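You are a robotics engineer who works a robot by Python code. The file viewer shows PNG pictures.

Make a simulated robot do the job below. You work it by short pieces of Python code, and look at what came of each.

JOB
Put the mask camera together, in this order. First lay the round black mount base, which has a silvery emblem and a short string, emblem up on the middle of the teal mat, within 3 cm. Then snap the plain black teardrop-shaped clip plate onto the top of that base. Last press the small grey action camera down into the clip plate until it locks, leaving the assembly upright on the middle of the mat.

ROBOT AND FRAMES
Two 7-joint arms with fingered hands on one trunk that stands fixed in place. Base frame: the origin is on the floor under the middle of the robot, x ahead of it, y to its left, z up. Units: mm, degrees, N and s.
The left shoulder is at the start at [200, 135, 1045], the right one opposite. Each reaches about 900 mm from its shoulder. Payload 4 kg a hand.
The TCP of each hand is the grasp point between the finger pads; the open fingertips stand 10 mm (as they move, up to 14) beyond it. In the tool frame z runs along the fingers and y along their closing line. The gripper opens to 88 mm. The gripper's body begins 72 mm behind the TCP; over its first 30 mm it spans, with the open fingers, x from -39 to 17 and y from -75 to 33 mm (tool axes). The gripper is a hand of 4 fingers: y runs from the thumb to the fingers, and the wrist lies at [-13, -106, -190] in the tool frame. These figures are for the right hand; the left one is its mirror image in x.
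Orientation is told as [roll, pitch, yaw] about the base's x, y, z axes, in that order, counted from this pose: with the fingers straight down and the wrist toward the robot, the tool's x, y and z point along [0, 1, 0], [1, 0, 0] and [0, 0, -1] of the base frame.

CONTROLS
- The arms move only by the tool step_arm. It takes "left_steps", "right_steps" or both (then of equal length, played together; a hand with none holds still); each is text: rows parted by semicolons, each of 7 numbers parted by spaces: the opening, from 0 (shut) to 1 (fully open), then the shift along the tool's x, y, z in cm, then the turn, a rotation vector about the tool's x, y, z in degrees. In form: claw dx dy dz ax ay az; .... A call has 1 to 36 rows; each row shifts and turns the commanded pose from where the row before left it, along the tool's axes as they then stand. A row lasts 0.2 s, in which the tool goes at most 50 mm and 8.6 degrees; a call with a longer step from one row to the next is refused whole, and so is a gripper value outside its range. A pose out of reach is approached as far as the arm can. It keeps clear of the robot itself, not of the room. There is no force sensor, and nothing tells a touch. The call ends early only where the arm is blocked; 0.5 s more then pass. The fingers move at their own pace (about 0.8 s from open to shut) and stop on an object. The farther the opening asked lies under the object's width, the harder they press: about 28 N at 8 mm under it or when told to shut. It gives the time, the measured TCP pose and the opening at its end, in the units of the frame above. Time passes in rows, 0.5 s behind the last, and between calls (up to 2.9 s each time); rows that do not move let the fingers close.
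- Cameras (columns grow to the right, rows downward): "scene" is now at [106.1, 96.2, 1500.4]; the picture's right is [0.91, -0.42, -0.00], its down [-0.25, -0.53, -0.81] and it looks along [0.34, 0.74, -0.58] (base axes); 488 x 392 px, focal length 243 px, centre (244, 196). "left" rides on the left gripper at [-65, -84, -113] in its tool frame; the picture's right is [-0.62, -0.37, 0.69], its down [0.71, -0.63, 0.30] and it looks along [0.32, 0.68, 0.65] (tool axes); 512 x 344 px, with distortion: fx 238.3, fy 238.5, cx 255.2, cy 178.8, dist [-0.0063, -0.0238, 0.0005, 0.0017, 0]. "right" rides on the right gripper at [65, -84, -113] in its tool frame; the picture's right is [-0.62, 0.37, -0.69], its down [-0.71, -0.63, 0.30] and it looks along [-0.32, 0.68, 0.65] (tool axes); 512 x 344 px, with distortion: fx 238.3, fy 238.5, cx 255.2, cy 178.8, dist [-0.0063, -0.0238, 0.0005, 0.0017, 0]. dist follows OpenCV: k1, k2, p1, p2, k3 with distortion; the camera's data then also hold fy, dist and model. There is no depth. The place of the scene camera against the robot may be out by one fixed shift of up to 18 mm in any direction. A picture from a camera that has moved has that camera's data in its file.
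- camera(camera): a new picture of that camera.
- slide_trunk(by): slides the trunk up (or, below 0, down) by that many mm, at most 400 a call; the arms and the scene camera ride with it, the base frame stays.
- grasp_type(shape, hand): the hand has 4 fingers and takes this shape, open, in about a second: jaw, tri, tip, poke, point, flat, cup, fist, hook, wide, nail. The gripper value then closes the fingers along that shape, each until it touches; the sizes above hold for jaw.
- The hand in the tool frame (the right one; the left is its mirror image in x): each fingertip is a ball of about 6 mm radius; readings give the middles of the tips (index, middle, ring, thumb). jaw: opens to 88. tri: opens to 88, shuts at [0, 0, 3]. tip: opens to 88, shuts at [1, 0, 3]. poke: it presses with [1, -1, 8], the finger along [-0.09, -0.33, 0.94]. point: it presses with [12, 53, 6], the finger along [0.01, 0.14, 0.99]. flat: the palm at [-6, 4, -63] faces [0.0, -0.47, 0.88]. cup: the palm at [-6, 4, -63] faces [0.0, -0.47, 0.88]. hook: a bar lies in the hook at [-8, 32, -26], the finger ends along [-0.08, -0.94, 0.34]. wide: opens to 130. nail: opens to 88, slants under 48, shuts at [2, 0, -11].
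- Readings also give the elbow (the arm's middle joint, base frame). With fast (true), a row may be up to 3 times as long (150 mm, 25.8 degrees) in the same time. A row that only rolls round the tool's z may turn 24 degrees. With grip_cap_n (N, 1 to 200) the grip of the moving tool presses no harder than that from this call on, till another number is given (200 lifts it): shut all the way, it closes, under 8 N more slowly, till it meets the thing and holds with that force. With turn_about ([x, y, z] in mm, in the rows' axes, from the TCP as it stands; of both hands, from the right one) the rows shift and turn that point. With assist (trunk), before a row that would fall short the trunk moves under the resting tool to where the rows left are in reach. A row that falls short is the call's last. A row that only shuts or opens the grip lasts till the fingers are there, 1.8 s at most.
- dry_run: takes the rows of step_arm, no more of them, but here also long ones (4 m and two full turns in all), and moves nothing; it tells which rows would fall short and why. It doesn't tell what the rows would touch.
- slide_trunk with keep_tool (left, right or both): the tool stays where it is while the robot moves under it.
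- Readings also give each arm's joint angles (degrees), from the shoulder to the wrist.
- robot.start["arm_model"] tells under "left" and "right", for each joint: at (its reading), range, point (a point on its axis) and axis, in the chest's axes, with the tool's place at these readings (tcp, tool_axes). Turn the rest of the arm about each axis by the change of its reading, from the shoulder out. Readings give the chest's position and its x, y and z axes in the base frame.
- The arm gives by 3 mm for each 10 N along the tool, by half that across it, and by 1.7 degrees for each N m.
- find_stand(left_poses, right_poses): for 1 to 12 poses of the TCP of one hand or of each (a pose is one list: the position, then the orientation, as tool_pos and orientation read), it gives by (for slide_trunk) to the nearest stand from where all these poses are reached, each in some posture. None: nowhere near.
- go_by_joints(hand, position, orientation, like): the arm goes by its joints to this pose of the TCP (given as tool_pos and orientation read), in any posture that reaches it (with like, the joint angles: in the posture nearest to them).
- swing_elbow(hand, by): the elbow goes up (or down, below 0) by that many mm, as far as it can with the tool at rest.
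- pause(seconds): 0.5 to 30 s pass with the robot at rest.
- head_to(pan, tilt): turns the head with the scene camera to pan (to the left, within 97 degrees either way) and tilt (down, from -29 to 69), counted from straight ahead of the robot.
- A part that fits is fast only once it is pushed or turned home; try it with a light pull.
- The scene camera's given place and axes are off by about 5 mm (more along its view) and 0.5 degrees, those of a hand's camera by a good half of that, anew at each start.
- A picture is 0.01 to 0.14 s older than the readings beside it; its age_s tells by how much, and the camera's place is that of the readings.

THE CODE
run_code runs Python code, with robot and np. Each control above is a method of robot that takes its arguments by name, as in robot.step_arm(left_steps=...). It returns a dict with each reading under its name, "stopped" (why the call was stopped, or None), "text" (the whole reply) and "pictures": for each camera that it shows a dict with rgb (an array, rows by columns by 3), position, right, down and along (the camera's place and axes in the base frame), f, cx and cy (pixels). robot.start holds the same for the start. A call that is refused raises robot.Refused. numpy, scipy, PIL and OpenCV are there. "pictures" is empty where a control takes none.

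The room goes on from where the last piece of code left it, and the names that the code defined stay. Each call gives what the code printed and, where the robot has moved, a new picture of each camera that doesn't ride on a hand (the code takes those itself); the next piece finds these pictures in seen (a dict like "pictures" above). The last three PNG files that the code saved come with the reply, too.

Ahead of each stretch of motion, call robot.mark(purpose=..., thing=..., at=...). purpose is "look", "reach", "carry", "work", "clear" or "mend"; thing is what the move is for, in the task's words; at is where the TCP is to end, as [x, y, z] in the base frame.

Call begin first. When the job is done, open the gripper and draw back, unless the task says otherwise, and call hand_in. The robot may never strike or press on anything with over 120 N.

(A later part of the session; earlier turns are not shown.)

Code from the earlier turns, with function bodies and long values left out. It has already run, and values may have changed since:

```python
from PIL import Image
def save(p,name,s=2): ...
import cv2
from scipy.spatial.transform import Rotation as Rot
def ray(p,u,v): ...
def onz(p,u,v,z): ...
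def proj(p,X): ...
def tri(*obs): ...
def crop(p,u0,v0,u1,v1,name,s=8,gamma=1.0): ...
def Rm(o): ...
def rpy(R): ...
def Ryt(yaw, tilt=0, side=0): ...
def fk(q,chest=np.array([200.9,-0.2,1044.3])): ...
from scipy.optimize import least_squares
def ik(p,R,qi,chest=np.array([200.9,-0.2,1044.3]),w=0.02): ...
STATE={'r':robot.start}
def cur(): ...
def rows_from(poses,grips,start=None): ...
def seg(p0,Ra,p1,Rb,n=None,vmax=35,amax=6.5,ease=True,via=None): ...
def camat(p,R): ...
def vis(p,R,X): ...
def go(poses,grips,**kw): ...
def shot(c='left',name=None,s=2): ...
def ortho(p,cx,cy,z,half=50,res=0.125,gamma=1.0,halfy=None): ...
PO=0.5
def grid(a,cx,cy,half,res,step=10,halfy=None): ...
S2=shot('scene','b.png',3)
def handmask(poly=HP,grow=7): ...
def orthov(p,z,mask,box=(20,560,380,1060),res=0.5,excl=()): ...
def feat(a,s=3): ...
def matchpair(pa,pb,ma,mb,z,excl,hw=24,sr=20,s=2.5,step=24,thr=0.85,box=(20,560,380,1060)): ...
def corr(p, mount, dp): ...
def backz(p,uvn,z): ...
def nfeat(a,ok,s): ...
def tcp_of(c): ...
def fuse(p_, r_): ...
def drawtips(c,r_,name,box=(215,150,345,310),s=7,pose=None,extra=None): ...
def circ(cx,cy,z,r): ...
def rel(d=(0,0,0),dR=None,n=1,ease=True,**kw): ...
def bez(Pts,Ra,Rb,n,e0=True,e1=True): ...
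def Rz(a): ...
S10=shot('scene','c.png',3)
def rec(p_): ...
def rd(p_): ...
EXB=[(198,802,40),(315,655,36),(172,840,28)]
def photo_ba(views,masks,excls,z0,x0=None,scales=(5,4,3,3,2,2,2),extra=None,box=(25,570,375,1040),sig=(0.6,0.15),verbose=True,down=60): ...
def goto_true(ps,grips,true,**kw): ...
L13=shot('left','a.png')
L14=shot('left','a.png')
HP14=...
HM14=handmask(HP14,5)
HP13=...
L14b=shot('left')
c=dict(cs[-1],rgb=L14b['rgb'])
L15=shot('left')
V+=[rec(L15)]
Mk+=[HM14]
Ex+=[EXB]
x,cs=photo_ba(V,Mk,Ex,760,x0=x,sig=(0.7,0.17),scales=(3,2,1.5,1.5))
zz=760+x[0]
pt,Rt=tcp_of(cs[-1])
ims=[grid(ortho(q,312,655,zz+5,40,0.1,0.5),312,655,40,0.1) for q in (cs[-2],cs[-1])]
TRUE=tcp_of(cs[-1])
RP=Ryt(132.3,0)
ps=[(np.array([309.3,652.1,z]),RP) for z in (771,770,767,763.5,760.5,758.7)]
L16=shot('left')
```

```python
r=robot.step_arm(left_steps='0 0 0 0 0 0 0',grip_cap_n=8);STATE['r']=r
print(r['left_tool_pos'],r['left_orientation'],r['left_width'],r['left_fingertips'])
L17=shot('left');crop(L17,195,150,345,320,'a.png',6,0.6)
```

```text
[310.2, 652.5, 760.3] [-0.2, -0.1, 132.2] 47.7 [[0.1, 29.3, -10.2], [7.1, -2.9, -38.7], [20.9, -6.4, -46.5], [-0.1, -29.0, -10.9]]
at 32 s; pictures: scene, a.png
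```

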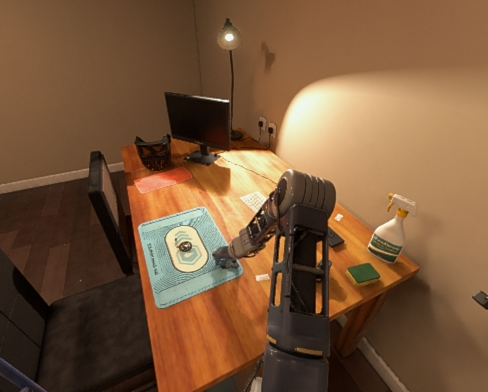

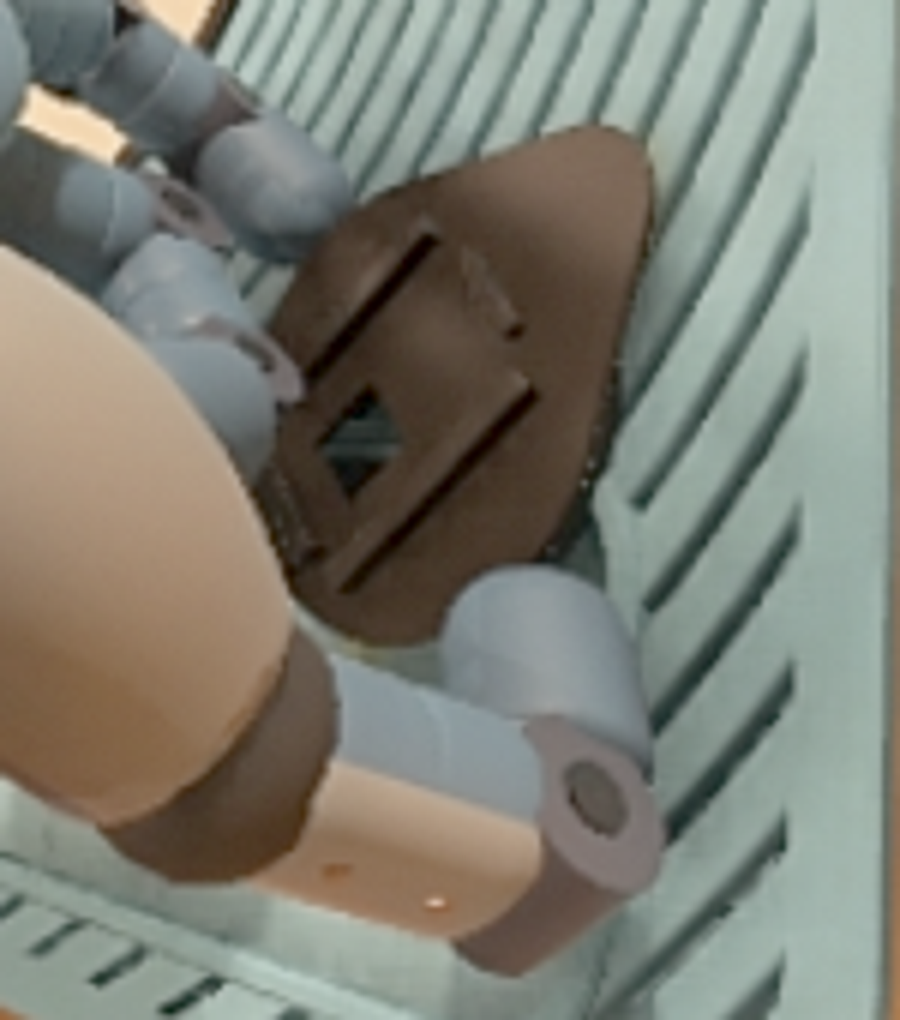

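```python
robot.mark(purpose='carry',thing='teardrop clip plate',at=[195,799,769])
p,R=cur()
ps=[(p+np.array(d),R) for d in ([0,0,4],[0,0,10],[0,0,18],[0,0,26])]
r=go(ps,0)
print(r['left_fingertips'],r['left_joint angles'])
L18=shot('left','b.png');crop(L18,195,150,345,320,'a.png',6,0.6)
```

```text
stopped None | t 33.4 pos [309.6, 652.1, 785.8] ori [-0.2, 0.0, 132.2] w 42.0 | aim [310.2 652.5 786.3] [ -0.2  -0.1 132.2]
[[-1.1, 26.4, -10.1], [7.3, -3.2, -48.5], [21.0, -3.9, -54.2], [-0.8, -28.8, -11.0]] [53.6, 51.1, -19.5, 106.5, 114.6, -20.7, -50.4]
at 33 s; pictures: scene, b.png, a.png
```

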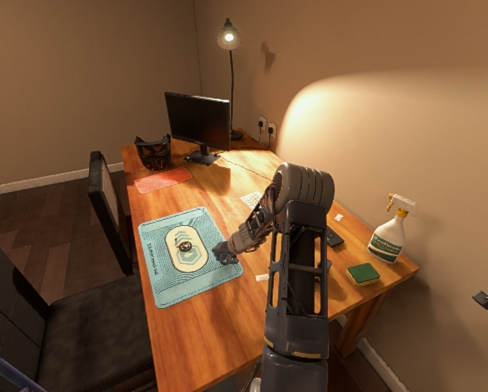

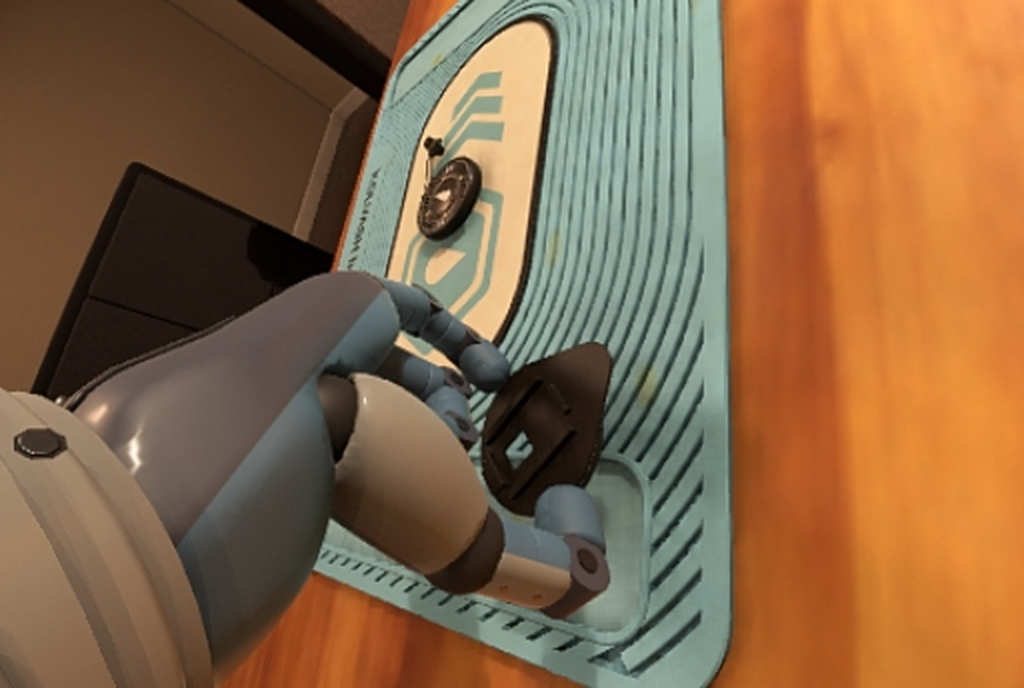

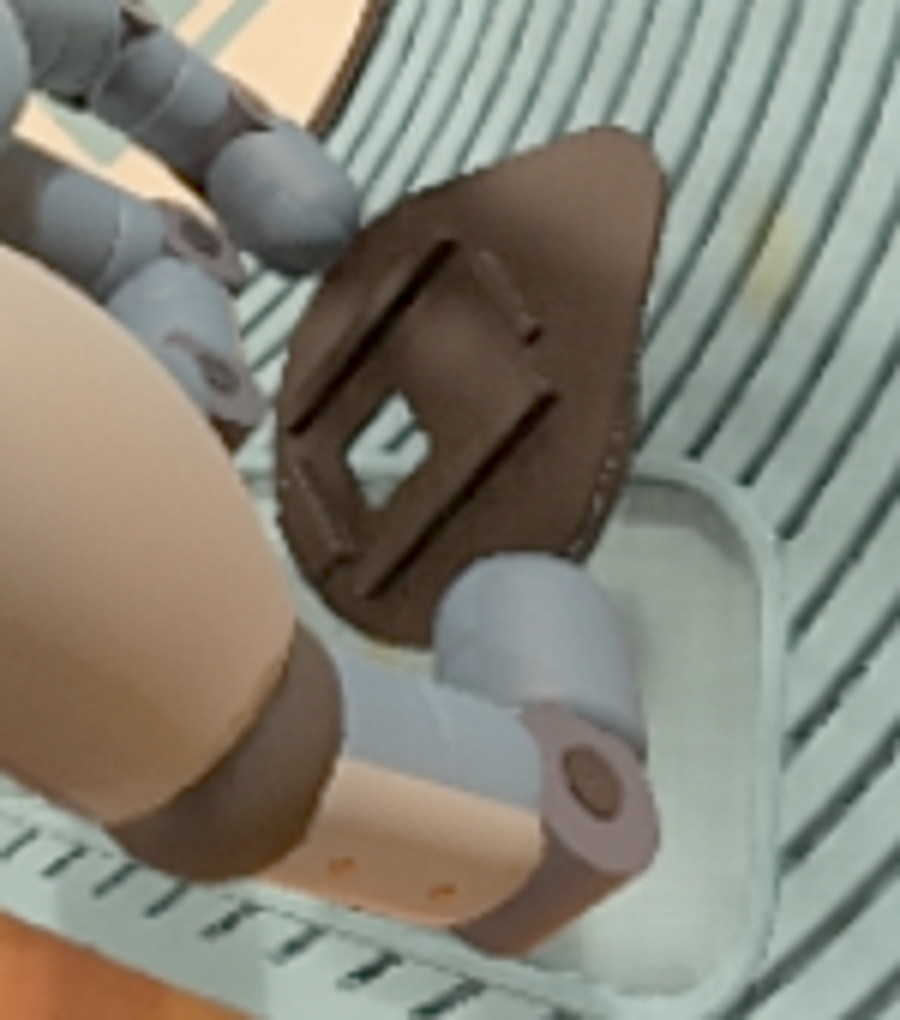

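```python
HP18=np.array([(0,390),(75,400),(140,355),(235,318),(320,272),(370,272),(460,300),(515,355),(600,335),(620,350),(612,450),(600,495),(615,600),(560,628),(430,595),(335,505),(310,580),(215,680),(0,688)],np.float32)/2
HM18=handmask(HP18,5)
def locate(p_,mask,excl,refs=None,scales=(3,2,1.5,1.5,1.2),sig=(0.7,0.17)):
    # pose of one new picture against the fitted ones; mount and plane stay fixed
    v=rec(p_);dp=np.zeros(6);pri=np.array([1/sig[0]]*3+[1/sig[1]]*3);box=(25,570,375,1040);z=760+x[0];sl=(slice(None,None,6),slice(None,None,6))
    refs=refs if refs is not None else range(1,len(cs))
    def prep(c,m,e,s):
        A,ok,X,Y=orthov(c,z,m,box=box,res=0.5,excl=e);f=nfeat(A,ok,s/0.5);ok=cv2.erode(ok.astype(np.uint8),np.ones((int(6*s)+1,)*2,np.uint8))>0
        gy,gx=np.gradient(f,-0.5,0.5,axis=(0,1))
        return f[sl].reshape(-1,2),np.stack([gx[sl].reshape(-1,2),gy[sl].reshape(-1,2)],2),ok[sl].ravel(),np.stack([X[sl].ravel(),Y[sl].ravel(),np.full(X[sl].size,z)],1)
    for s in scales:
        c=corr(v,x[1:7],dp);F,G,OK,W=prep(c,mask,excl,s)
        D=W-c['position'];uvn=np.stack([D@c['right'],D@c['down']],1)/(D@c['along'])[:,None]
        d=np.stack([((backz(corr(v,x[1:7],dp+1e-3*np.eye(6)[k]),uvn,z)-W)/1e-3)[:,:2] for k in range(6)],2)
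        H=np.diag(pri**2);g=pri**2*dp
        for b in refs:
            if (b,s) not in CACHE: CACHE[b,s]=prep(cs[b],Mk[b],Ex[b],s)
            Fb,Gb,Ob,_=CACHE[b,s];m=OK&Ob
            if m.sum()<100: continue
            ka=np.sqrt(np.sqrt((Fb[m]**2).sum(0)/(F[m]**2).sum(0)));kb=1/ka
            r=(ka*F[m]-kb*Fb[m]).ravel();j=-(((ka[:,None]*G[m]+kb[:,None]*Gb[m])/2)@d[m]).reshape(-1,6)
            sd=1.48*np.median(abs(r))+1e-3;w=1/(1+(r/(3*sd))**2)/sd**2/60
            H+=j.T@(j*w[:,None]);g+=j.T@(w*r)
        dp=dp-np.linalg.solve(H,g)
    c=corr(v,x[1:7],dp);pt,Rt=tcp_of(c);print('dp',dp.round(2).tolist(),'tcp',pt,rpy(Rt));return c
CACHE={}
C16=locate(L16,HM18,EXB);C17=locate(L17,HM18,EXB);C18=locate(L18,HM18,EXB)
ims=[]
for c,zt in ((C16,770),(C17,770),(C18,None)):
    pt,Rt=tcp_of(c)
    if zt is None: zt=pt[2]+770-tcp_of(C17)[0][2]
    ims.append(grid(ortho(c,312,655,zt,35,0.125,0.5),312,655,35,0.125))
Image.fromarray(np.hstack(ims)).save('a.png')
```

```text
dp [-0.9, 0.29, -0.11, -0.04, 0.03, -0.04] tcp [309.8 653.5 764.2] [ -0.3   0.  132.2]
dp [-0.7, -0.46, -0.51, -0.04, 0.09, -0.04] tcp [309.3 653.3 759.5] [ -0.1  -0.  132.2]
dp [-0.19, 0.28, 0.21, -0.08, 0.04, -0.0] tcp [309.3 652.6 785.9] [ -0.1   0.1 132.3]
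at 33 s; pictures: a.png
```

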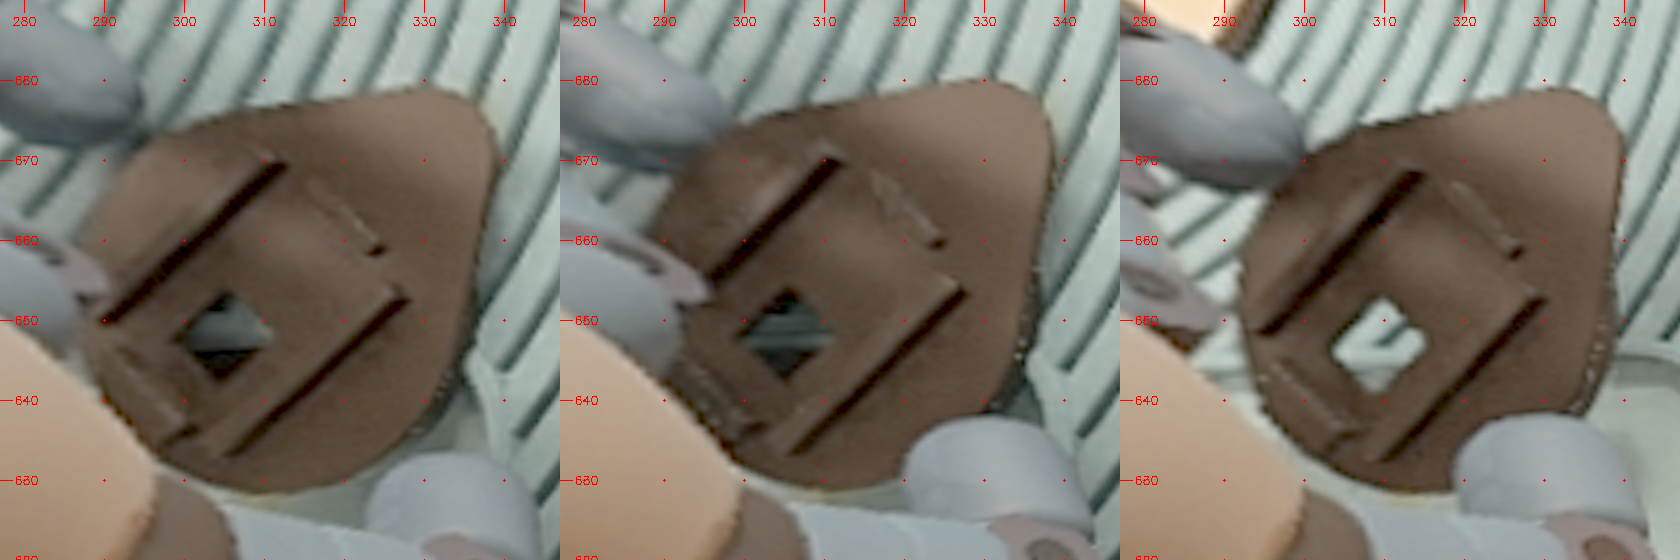

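```python
PO3=np.array([309.6,652.5,770.]);PR3=Rz(42.0)
def darkmask(a):
    a=a.astype(np.float32);return a
# template from the plate on the mat (L16, L15): log brightness on the plate plane
def plane_img(c,o,Rp,uu,vv,h=0):
    W=o+uu[...,None]*Rp[:,0]+vv[...,None]*Rp[:,1]+h*Rp[:,2]
    uv=proj(c,W.reshape(-1,3)).astype(np.float32)
    return cv2.remap(np.asarray(c['rgb']).astype(np.float32),uv[:,0].reshape(uu.shape)-PO,uv[:,1].reshape(uu.shape)-PO,cv2.INTER_CUBIC)
UU,VV_=np.meshgrid(np.arange(-32,44,0.1),np.arange(32,-32,-0.1))
def show_plate(lst,name,g=0.5):
    ims=[]
    for c,o,Rp in lst:
        a=(np.clip(plane_img(c,o,Rp,UU,VV_),0,255)/255)**g*255;a=np.ascontiguousarray(a.astype(np.uint8))
        for u in range(-30,44,5):
            for v in range(-30,31,5): cv2.circle(a,(int((u+32)*10),int((32-v)*10)),2 if u==0 or v==0 else 1,(255,0,0),-1)
        cv2.circle(a,(320,320),237,(0,255,0),1)
        ims.append(a)
    Image.fromarray(np.hstack(ims)).save(name)
def opt(px,py,zt,c): # ortho panel point -> pixel
    return proj(c,[277+px/8,690-py/8,zt])[0]
z18=tcp_of(C18)[0][2]+770-tcp_of(C17)[0][2]
A16=[(104,318),(281,166),(222,454),(405,298),(378,249),(180,434),(225.5,336.5),(436,88),(498,155),(275,494)]
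A18=[(142,331),(298,174),(259,459),(418,298),(394,252),(222,438),(260,344),(443,90),(503,155),(300,493)]
HH=[1.3]*6+[-0.5,0,0,-0.5]
MP=np.array([PR3.T@(onz(C16,*opt(*a,770,C16),770+h)-PO3) for a,h in zip(A16,HH)]);print(MP)
def fitpose(c,MP,uv,o0,R0_,sp=(10,10,10),sr=(15,15,15),w=None):
    w=np.ones(len(MP)) if w is None else np.array(w,float)
    def f(q):
        Rp=R0_@Rot.from_rotvec(np.radians(q[3:])).as_matrix()
        return np.r_[((proj(c,o0+q[:3]+MP@Rp.T)-uv)*w[:,None]).ravel()/0.35,q[:3]/sp,q[3:]/sr]
    s=least_squares(f,np.zeros(6));q=s.x;sd=np.sqrt(np.diag(np.linalg.inv(s.jac.T@s.jac)))
    Rp=R0_@Rot.from_rotvec(np.radians(q[3:])).as_matrix()
    print('pose',o0+q[:3],'turn',q[3:],'sd',sd,'rms',np.sqrt(np.mean((s.fun[:-6]*0.35)**2)).round(2));return o0+q[:3],Rp
o18,Rp18=fitpose(C18,MP,np.array([opt(*a,z18,C18) for a in A18]),np.array([309.6,652,z18]),PR3,w=[1]*7+[0.5]*3)
pt,Rt=tcp_of(C18);print('in tool',Rt.T@(o18-pt),(Rt.T@Rp18).round(2).tolist())
show_plate([(C16,PO3,PR3),(C18,o18,Rp18)],'a.png')
```

```text
[[-15.1  10.3   1.3]
 [ 13.7   9.7   1.3]
 [-15.6 -11.9   1.3]
 [ 14.1 -12.7   1.3]
 [ 15.7  -6.    1.3]
 [-17.8  -6.6   1.3]
 [ -6.6  -0.1  -0.5]
 [ 34.    5.    0. ]
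 [ 34.2  -6.4   0. ]
 [-15.3 -18.9  -0.5]]
pose [310.  652.2 793.2] turn [-1.6 -3.1  1.8] sd [0.6 0.1 0.6 0.7 0.6 0.4] rms 0.29
in tool [-0.3 -0.7 -7.3] [[-1.0, 0.03, 0.05], [0.03, 1.0, 0.02], [-0.05, 0.03, -1.0]]
at 33 s; pictures: a.png
```

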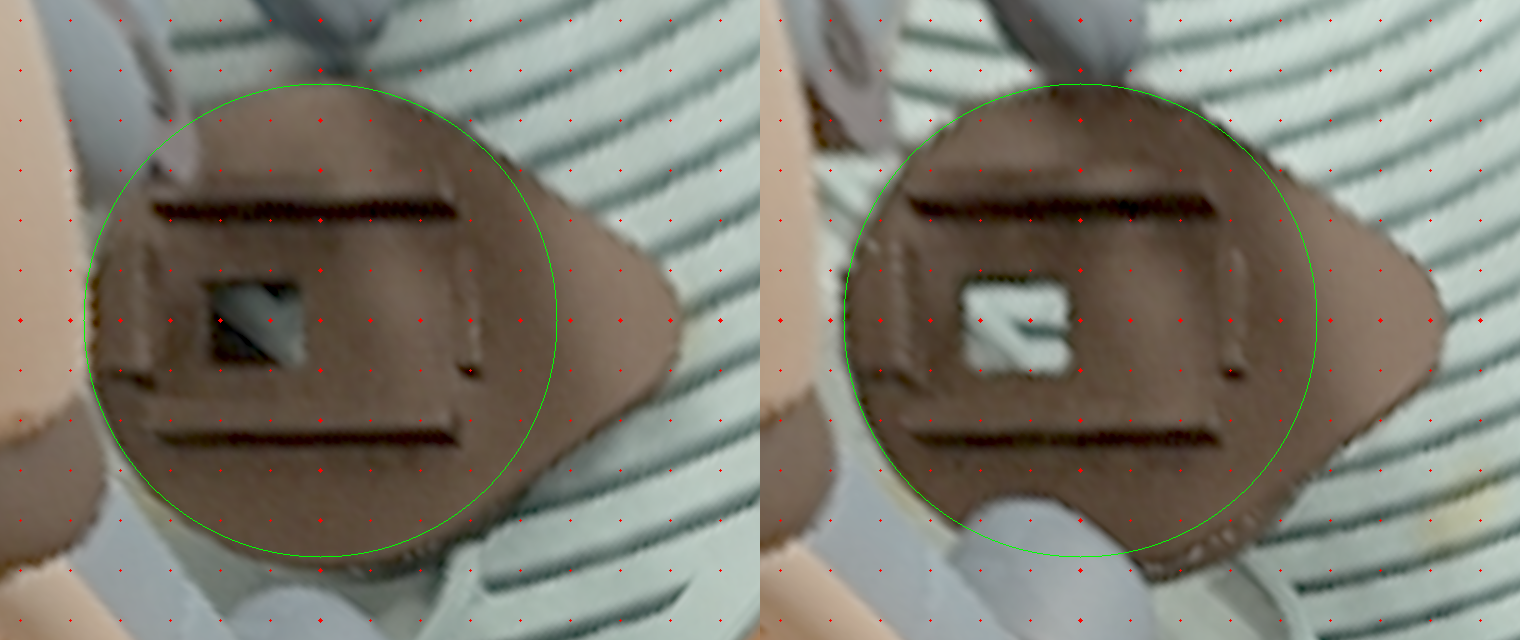

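```python
PLT=(Rt.T@(o18-pt),Rt.T@Rp18)
# scene camera against the mat
def locate_scene(v,mask,excl,scales=(8,6,6,4,4,3,3),dp=None):
    dp=np.array([15,-12,0,0,0,0.]) if dp is None else dp;pri=np.array([1/12]*3+[1/0.5]*3);box=(25,570,375,1040);z=760+x[0];sl=(slice(None,None,6),slice(None,None,6))
    def prep(c,m,e,s):
        A,ok,X,Y=orthov(c,z,m,box=box,res=0.5,excl=e);f=nfeat(A,ok,s/0.5);ok=cv2.erode(ok.astype(np.uint8),np.ones((int(4*s)+1,)*2,np.uint8))>0
        gy,gx=np.gradient(f,-0.5,0.5,axis=(0,1))
        return f[sl].reshape(-1,2),np.stack([gx[sl].reshape(-1,2),gy[sl].reshape(-1,2)],2),ok[sl].ravel(),np.stack([X[sl].ravel(),Y[sl].ravel(),np.full(X[sl].size,z)],1)
    for s in scales:
        c=corr(v,np.zeros(6),dp);F,G,OK,W=prep(c,mask,excl,s)
        D=W-c['position'];uvn=np.stack([D@c['right'],D@c['down']],1)/(D@c['along'])[:,None]
        d=np.stack([((backz(corr(v,np.zeros(6),dp+1e-3*np.eye(6)[k]),uvn,z)-W)/1e-3)[:,:2] for k in range(6)],2)
        H=np.diag(pri**2);g=pri**2*dp
        for b in (1,2,6,7):
            Fb,Gb,Ob,_=prep(cs[b],Mk[b],Ex[b],s);m=OK&Ob
            ka=np.sqrt(np.sqrt((Fb[m]**2).sum(0)/(F[m]**2).sum(0)));kb=1/ka
            r=(ka*F[m]-kb*Fb[m]).ravel();j=-(((ka[:,None]*G[m]+kb[:,None]*Gb[m])/2)@d[m]).reshape(-1,6)
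            sd=1.48*np.median(abs(r))+1e-3;w=1/(1+(r/(3*sd))**2)/sd**2/60
            H+=j.T@(j*w[:,None]);g+=j.T@(w*r)
        dp=dp-np.linalg.solve(H,g)
    print(dp.round(2).tolist());return dp
SM=np.zeros((392,488),np.uint8);cv2.fillPoly(SM,[np.array([(203,228),(250,200),(260,240),(235,260),(205,255)])],1)
SDP=locate_scene(S10,SM,EXB)
SC=corr(S2,np.zeros(6),SDP);LC=cs[0]
Lc=lambda u,v:(LC,245+u/14,55+v/14);Sc=lambda u,v:(SC,295+u/16,245+v/16)
for nm,a,b in (('tower rear right',(260,213),(590,280)),('tower front right',(395,213),(495,385)),('tower front left',(300,410),(372,298)),('tower rear left',(168,400),(475,203)),('red',(447,333),(432,415)),('green',(455,438),(342,405)),('lens',(650,470),(330,545)),('hood1',(690,305),(410,600)),('hood2',(595,600),(228,478))):
    print(nm,*tri(Lc(*a),Sc(*b)))
print('corner',tri((SC,1258/3,803/3),(LC,523/2,29/2)))
Image.fromarray(grid(ortho(corr(S10,np.zeros(6),SDP),200,800,zz,220,0.6,halfy=280),200,800,220,0.6,50,halfy=280)).save('c.png')
```

```text
[1.1, 1.11, 5.75, -0.8, -0.79, -0.38]
tower rear right [635.9 461.4 820.3] [1.3, 1.3]
tower front right [597.4 448.5 822.5] [0.0, 0.0]
tower front left [590.  478.9 819.8] [0.3, 0.3]
tower rear left [631.  492.  815.9] [0.9, 0.9]
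red [591.1 456.3 806.4] [0.0, 0.0]
green [576.2 467.4 803.9] [0.5, 0.5]
lens [566.7 452.3 778.8] [0.5, 0.5]
hood1 [568.  430.5 789.7] [1.1, 1.1]
hood2 [553.9 472.6 782.3] [1.8, 1.8]
corner (array([964.4, 334.2, 762.3]), [2.7, 2.7])
at 33 s; pictures: c.png
```

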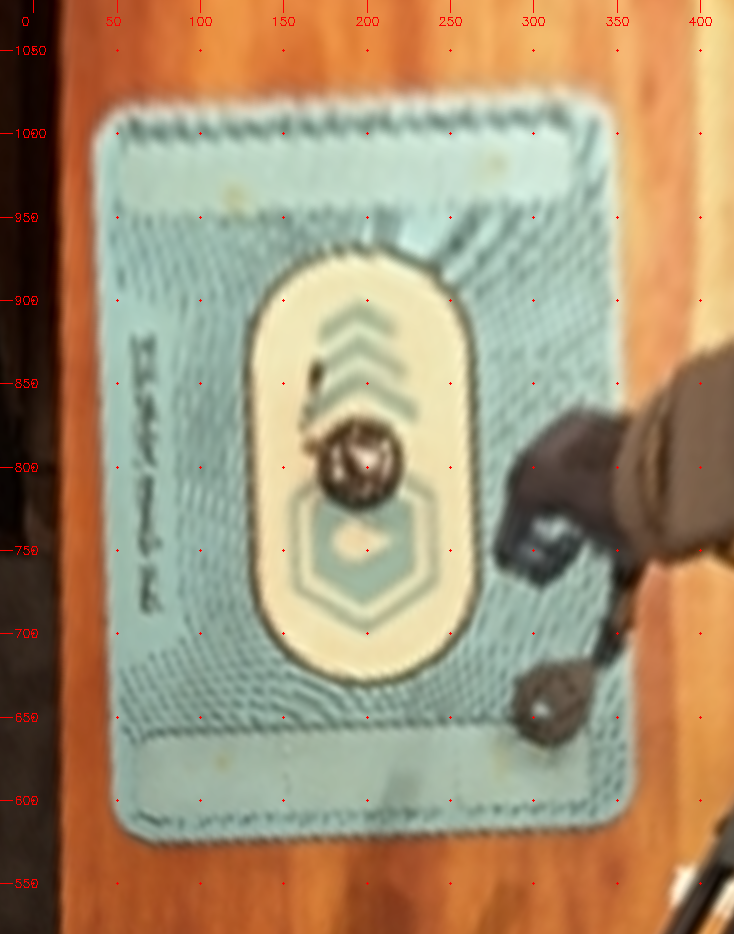

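```python
def tool_for(o,Rp,inh):
    Rt=Rp@inh[1].T;return np.array(o,float)-Rt@inh[0],Rt
# base centre from the close picture after the release
ims=[grid(ortho(q,196,798,zz+8.5,32,0.08,0.7),196,798,32,0.08,5) for q in (cs[6],cs[7])]
Image.fromarray(np.hstack(ims)).save('c.png')
TRUE=tcp_of(C18)
pT,RT=tool_for([195,798,790],Rz(-19),PLT);print(pT,rpy(RT))
ps=bez([TRUE[0],TRUE[0]+[-25,30,18],pT+[25,-30,22],pT],TRUE[1],RT,15)
print(robot.dry_run(left_steps=rows_from(ps,[0]*len(ps),start=TRUE))['text'])
r=goto_true(ps,0,TRUE)
L19=shot('left','b.png');crop(L19,195,150,345,320,'a.png',6,0.6)
```

```text
[194.7 799.1 782.7] [ 3.  -1.4 69.4]
every row is in reach
left fingertips at the last pose, as now bent (base frame): [[206.0, 823.0, 792.0], [190.0, 796.0, 830.0], [176.0, 799.0, 836.0], [187.0, 771.0, 792.0]]
stopped None | t 37.6 pos [196.4, 799.0, 781.4] ori [2.9, -1.6, 69.5] w 0.1 | aim [194.7 799.1 782.7] [ 3.  -1.4 69.4]
[[-5.4, 1.8, -12.0], [7.2, -2.3, -49.5], [20.7, -4.7, -53.7], [-2.6, -6.5, -12.6]] [63.7, 76.1, -56.8, 80.7, 114.0, 50.2, -92.8]
at 38 s; pictures: scene, c.png, b.png, a.png
```

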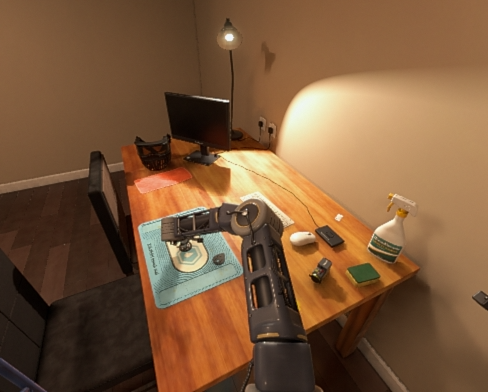

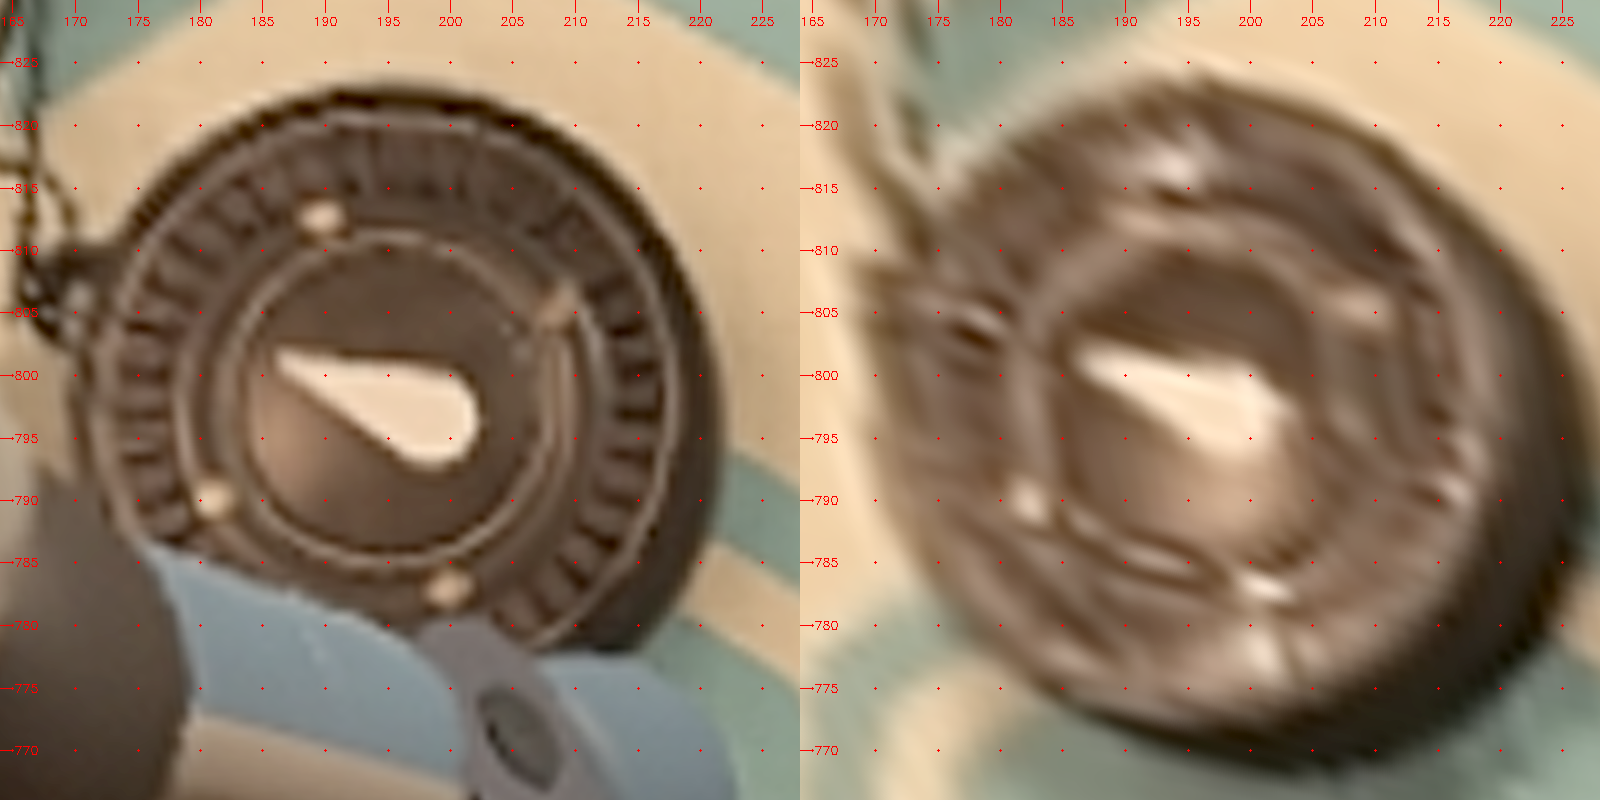

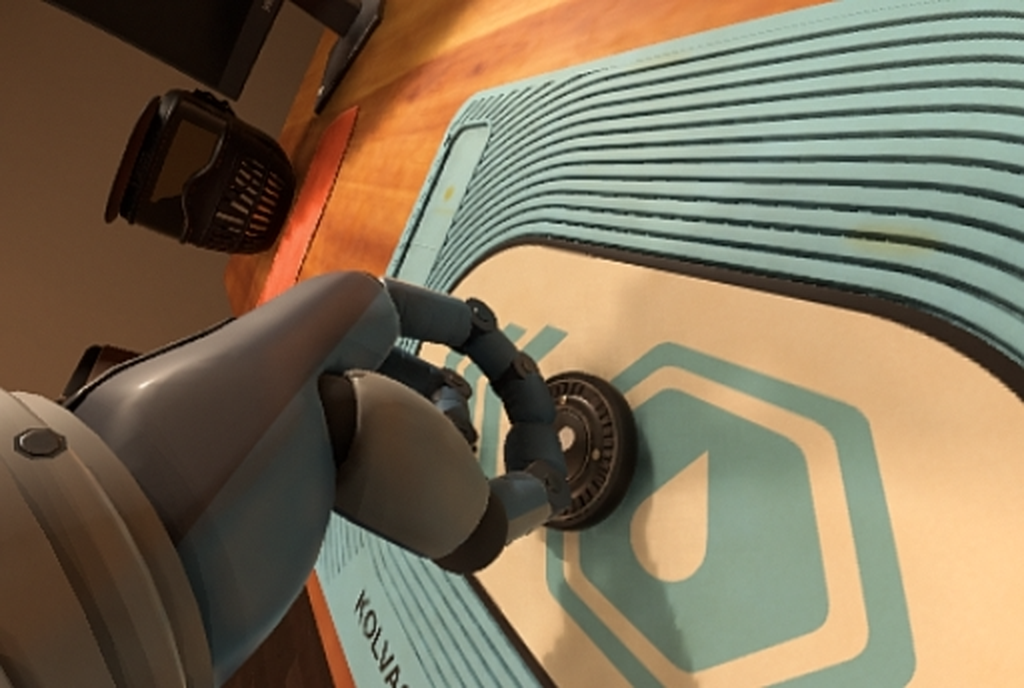

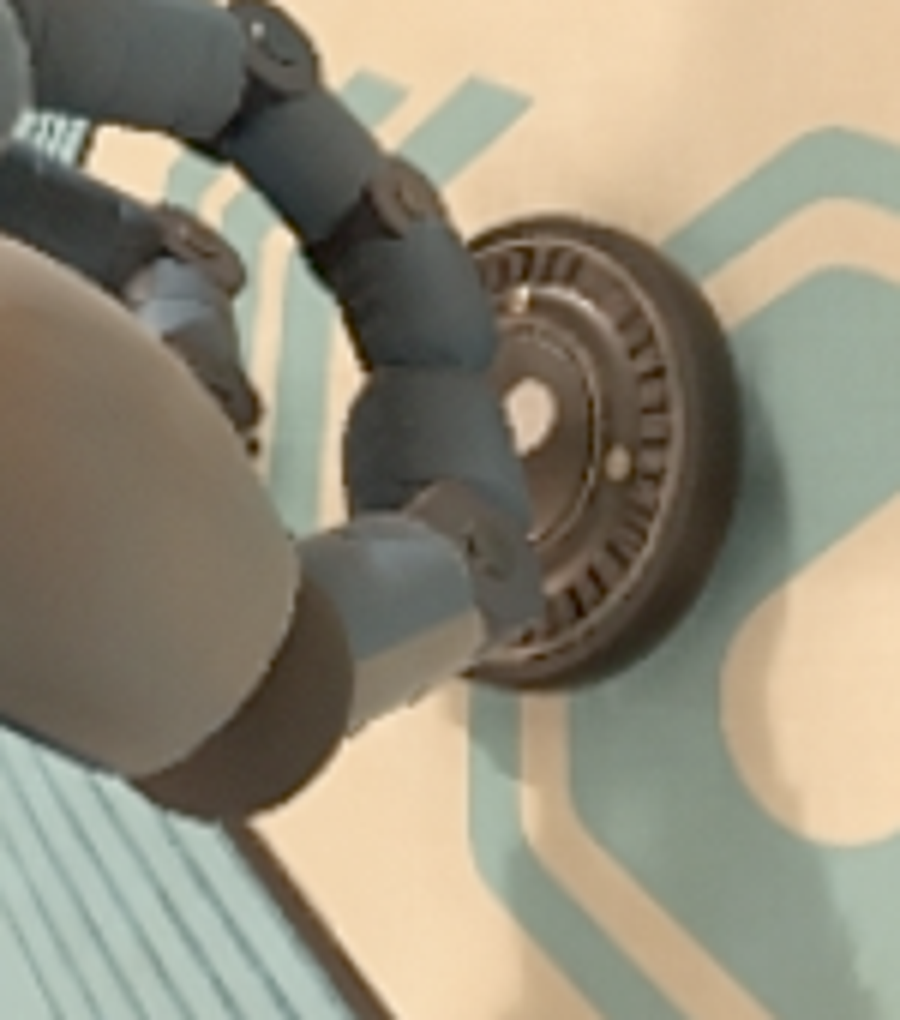

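```python
S19=shot('scene');c=corr(S19,np.zeros(6),SDP)
crop(S19,195,235,245,285,'a.png',18,0.6)
Image.fromarray(np.hstack([grid(ortho(q,295,675,770,60,0.16,0.6),295,675,60,0.16) for q in (corr(S10,np.zeros(6),SDP),c)])).save('b.png')
```

```text
at 38 s; pictures: a.png, b.png
```

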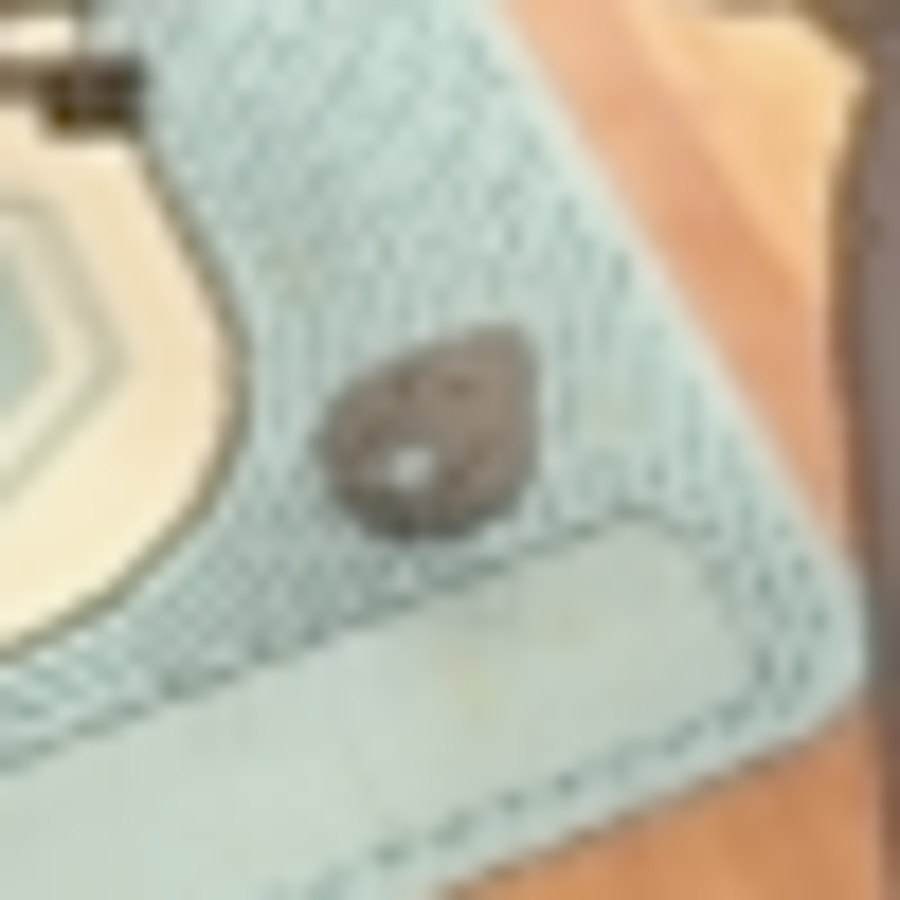

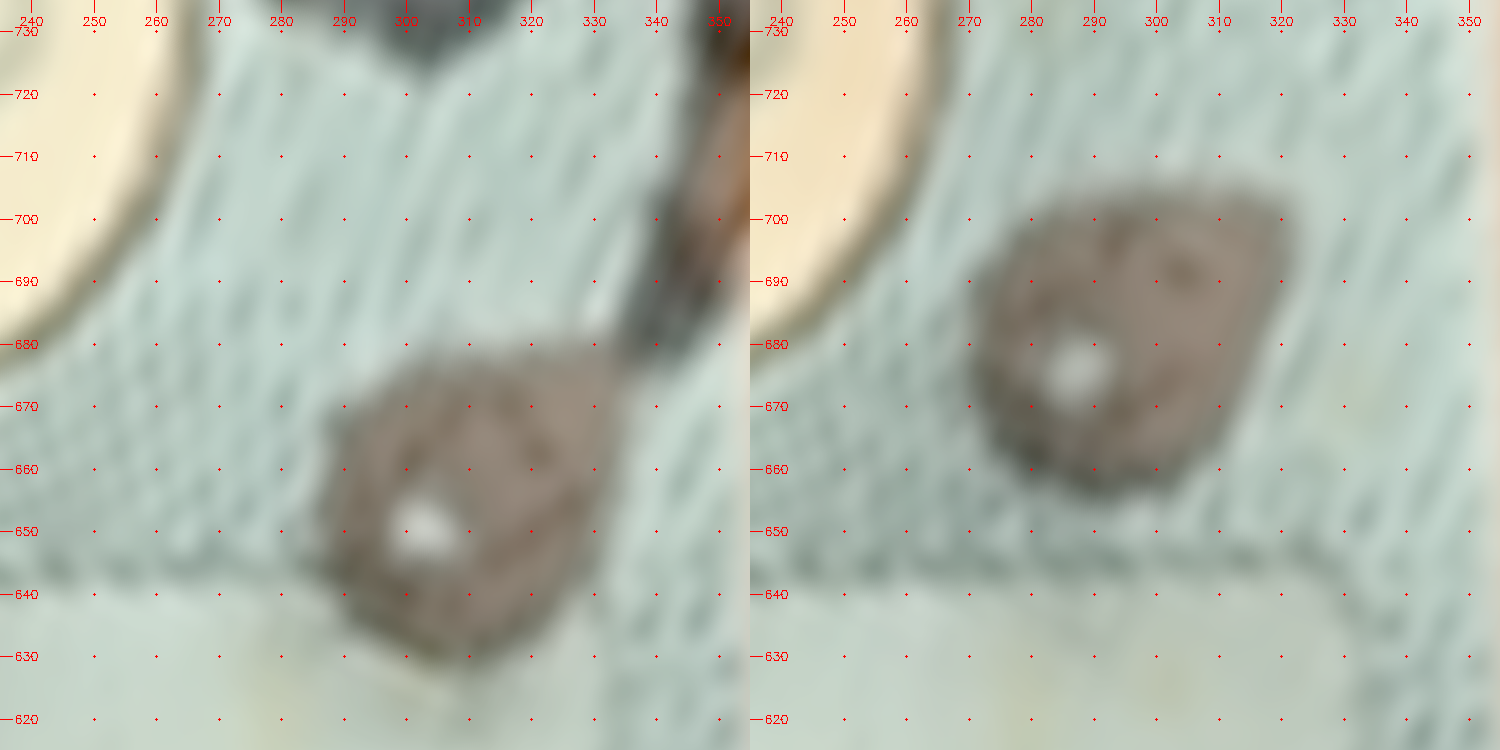

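```python
robot.mark(purpose='mend',thing='teardrop clip plate',at=[294.5,679,759])
p,R=cur();RP=Ryt(126,0)
ps=bez([p,p+[15,-15,28],[285,690,810],[294.5,679,776]],R,RP,12)
r=go(ps,[0,0]+[0.64]*10)
print(r['left_fingertips'])
L20=shot('left','b.png')
EXC=[(198,802,40),(298,682,38),(315,655,36),(172,840,28)]
C20=locate(L20,HM18,EXC)
PO20=np.array([294.5,679,770.]);PR20=Rz(36)
show_plate([(C16,PO3,PR3),(C20,PO20,PR20)],'a.png')
```

```text
stopped None | t 40.5 pos [292.5, 678.0, 775.3] ori [-0.1, -0.2, 126.1] w 56.6 | aim [294.5 679.  776. ] [  0.   0. 126.]
[[-0.3, 32.9, -5.4], [7.0, -2.6, -38.9], [21.2, -6.1, -46.3], [0.2, -34.7, -6.5]]
dp [0.39, -0.14, 0.47, -0.12, 0.01, 0.04] tcp [293.3 677.5 775.9] [  0.   -0.  126.2]
at 41 s; pictures: scene, b.png, a.png
```

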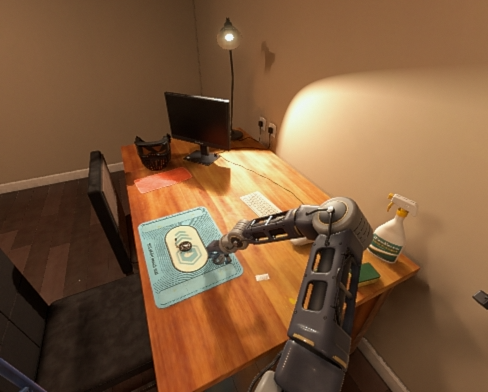

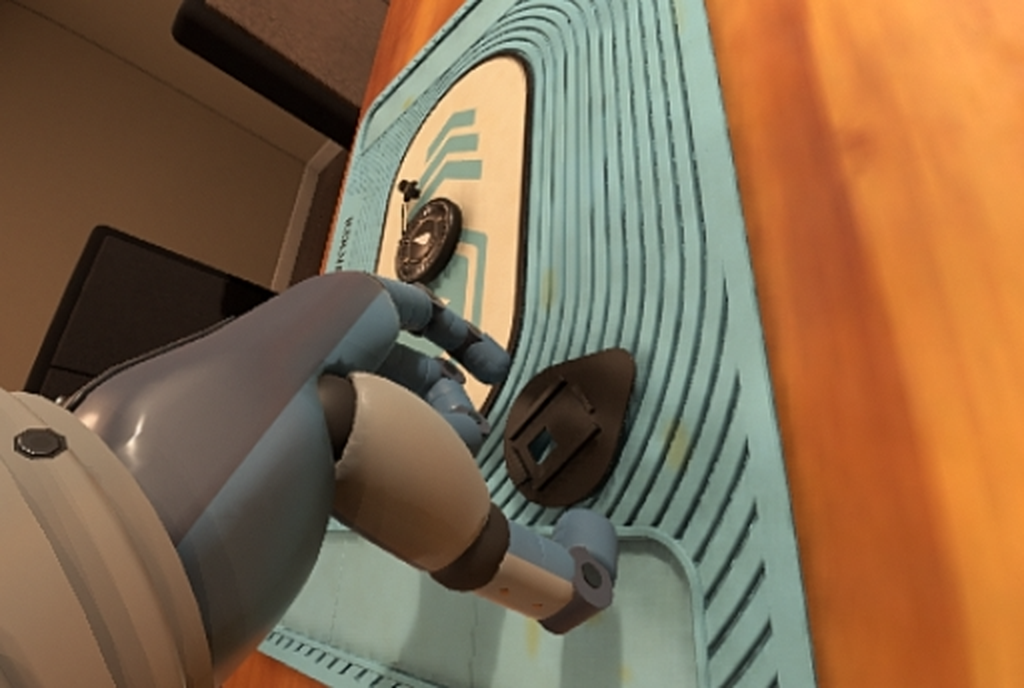

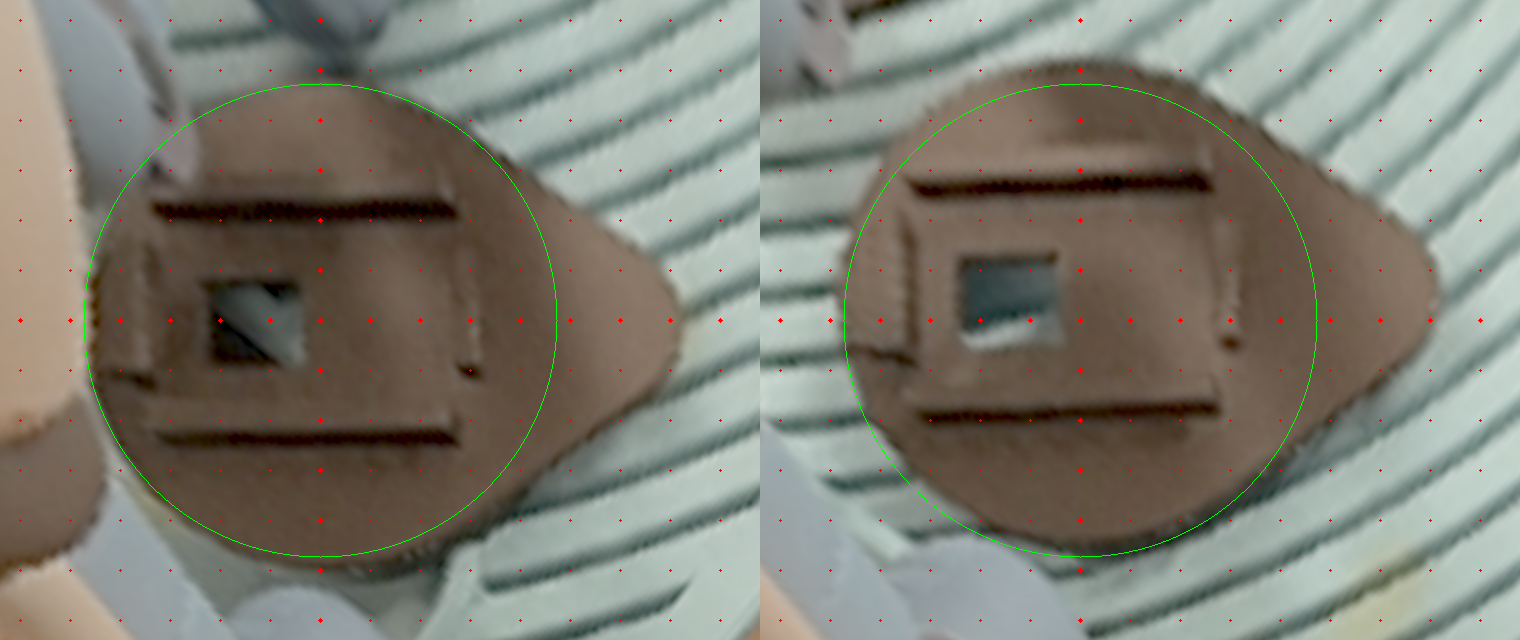

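```python
TRUE=tcp_of(C20);RP=Ryt(127.5,0)
PO20=np.array([292.8,680.7,770.]);PR20=Rz(37.5)
ps=[(np.array(q),RP) for q in ([293.2,680,773],[293.2,681,768],[293.2,681,763.5],[293.2,681,760],[293.2,681,757.8])]
ps=ps+[ps[-1]]*5
r=goto_true(ps,[0.64]*6+[0]*4,TRUE,grip_cap_n=5)
L21=shot('left');crop(L21,195,150,345,320,'b.png',6,0.6)
C21=locate(L21,HM18,EXC)
show_plate([(C20,PO20,PR20),(C21,PO20,PR20)],'a.png')
```

```text
stopped None | t 43.0 pos [292.6, 682.0, 760.0] ori [0.1, -0.1, 127.1] w 43.2 | aim [293.2 681.  757.8] [  0.    0.  127.5]
[[-0.3, 27.5, -10.7], [7.7, -3.0, -44.0], [21.2, -5.6, -50.5], [0.5, -28.0, -11.6]] [33.6, 73.0, -56.2, 102.0, 76.3, 17.5, 1.5]
dp [1.12, -0.71, -0.86, -0.17, 0.13, -0.04] tcp [293.7 682.  759.9] [  0.3  -0.  127. ]
at 43 s; pictures: scene, b.png, a.png
```

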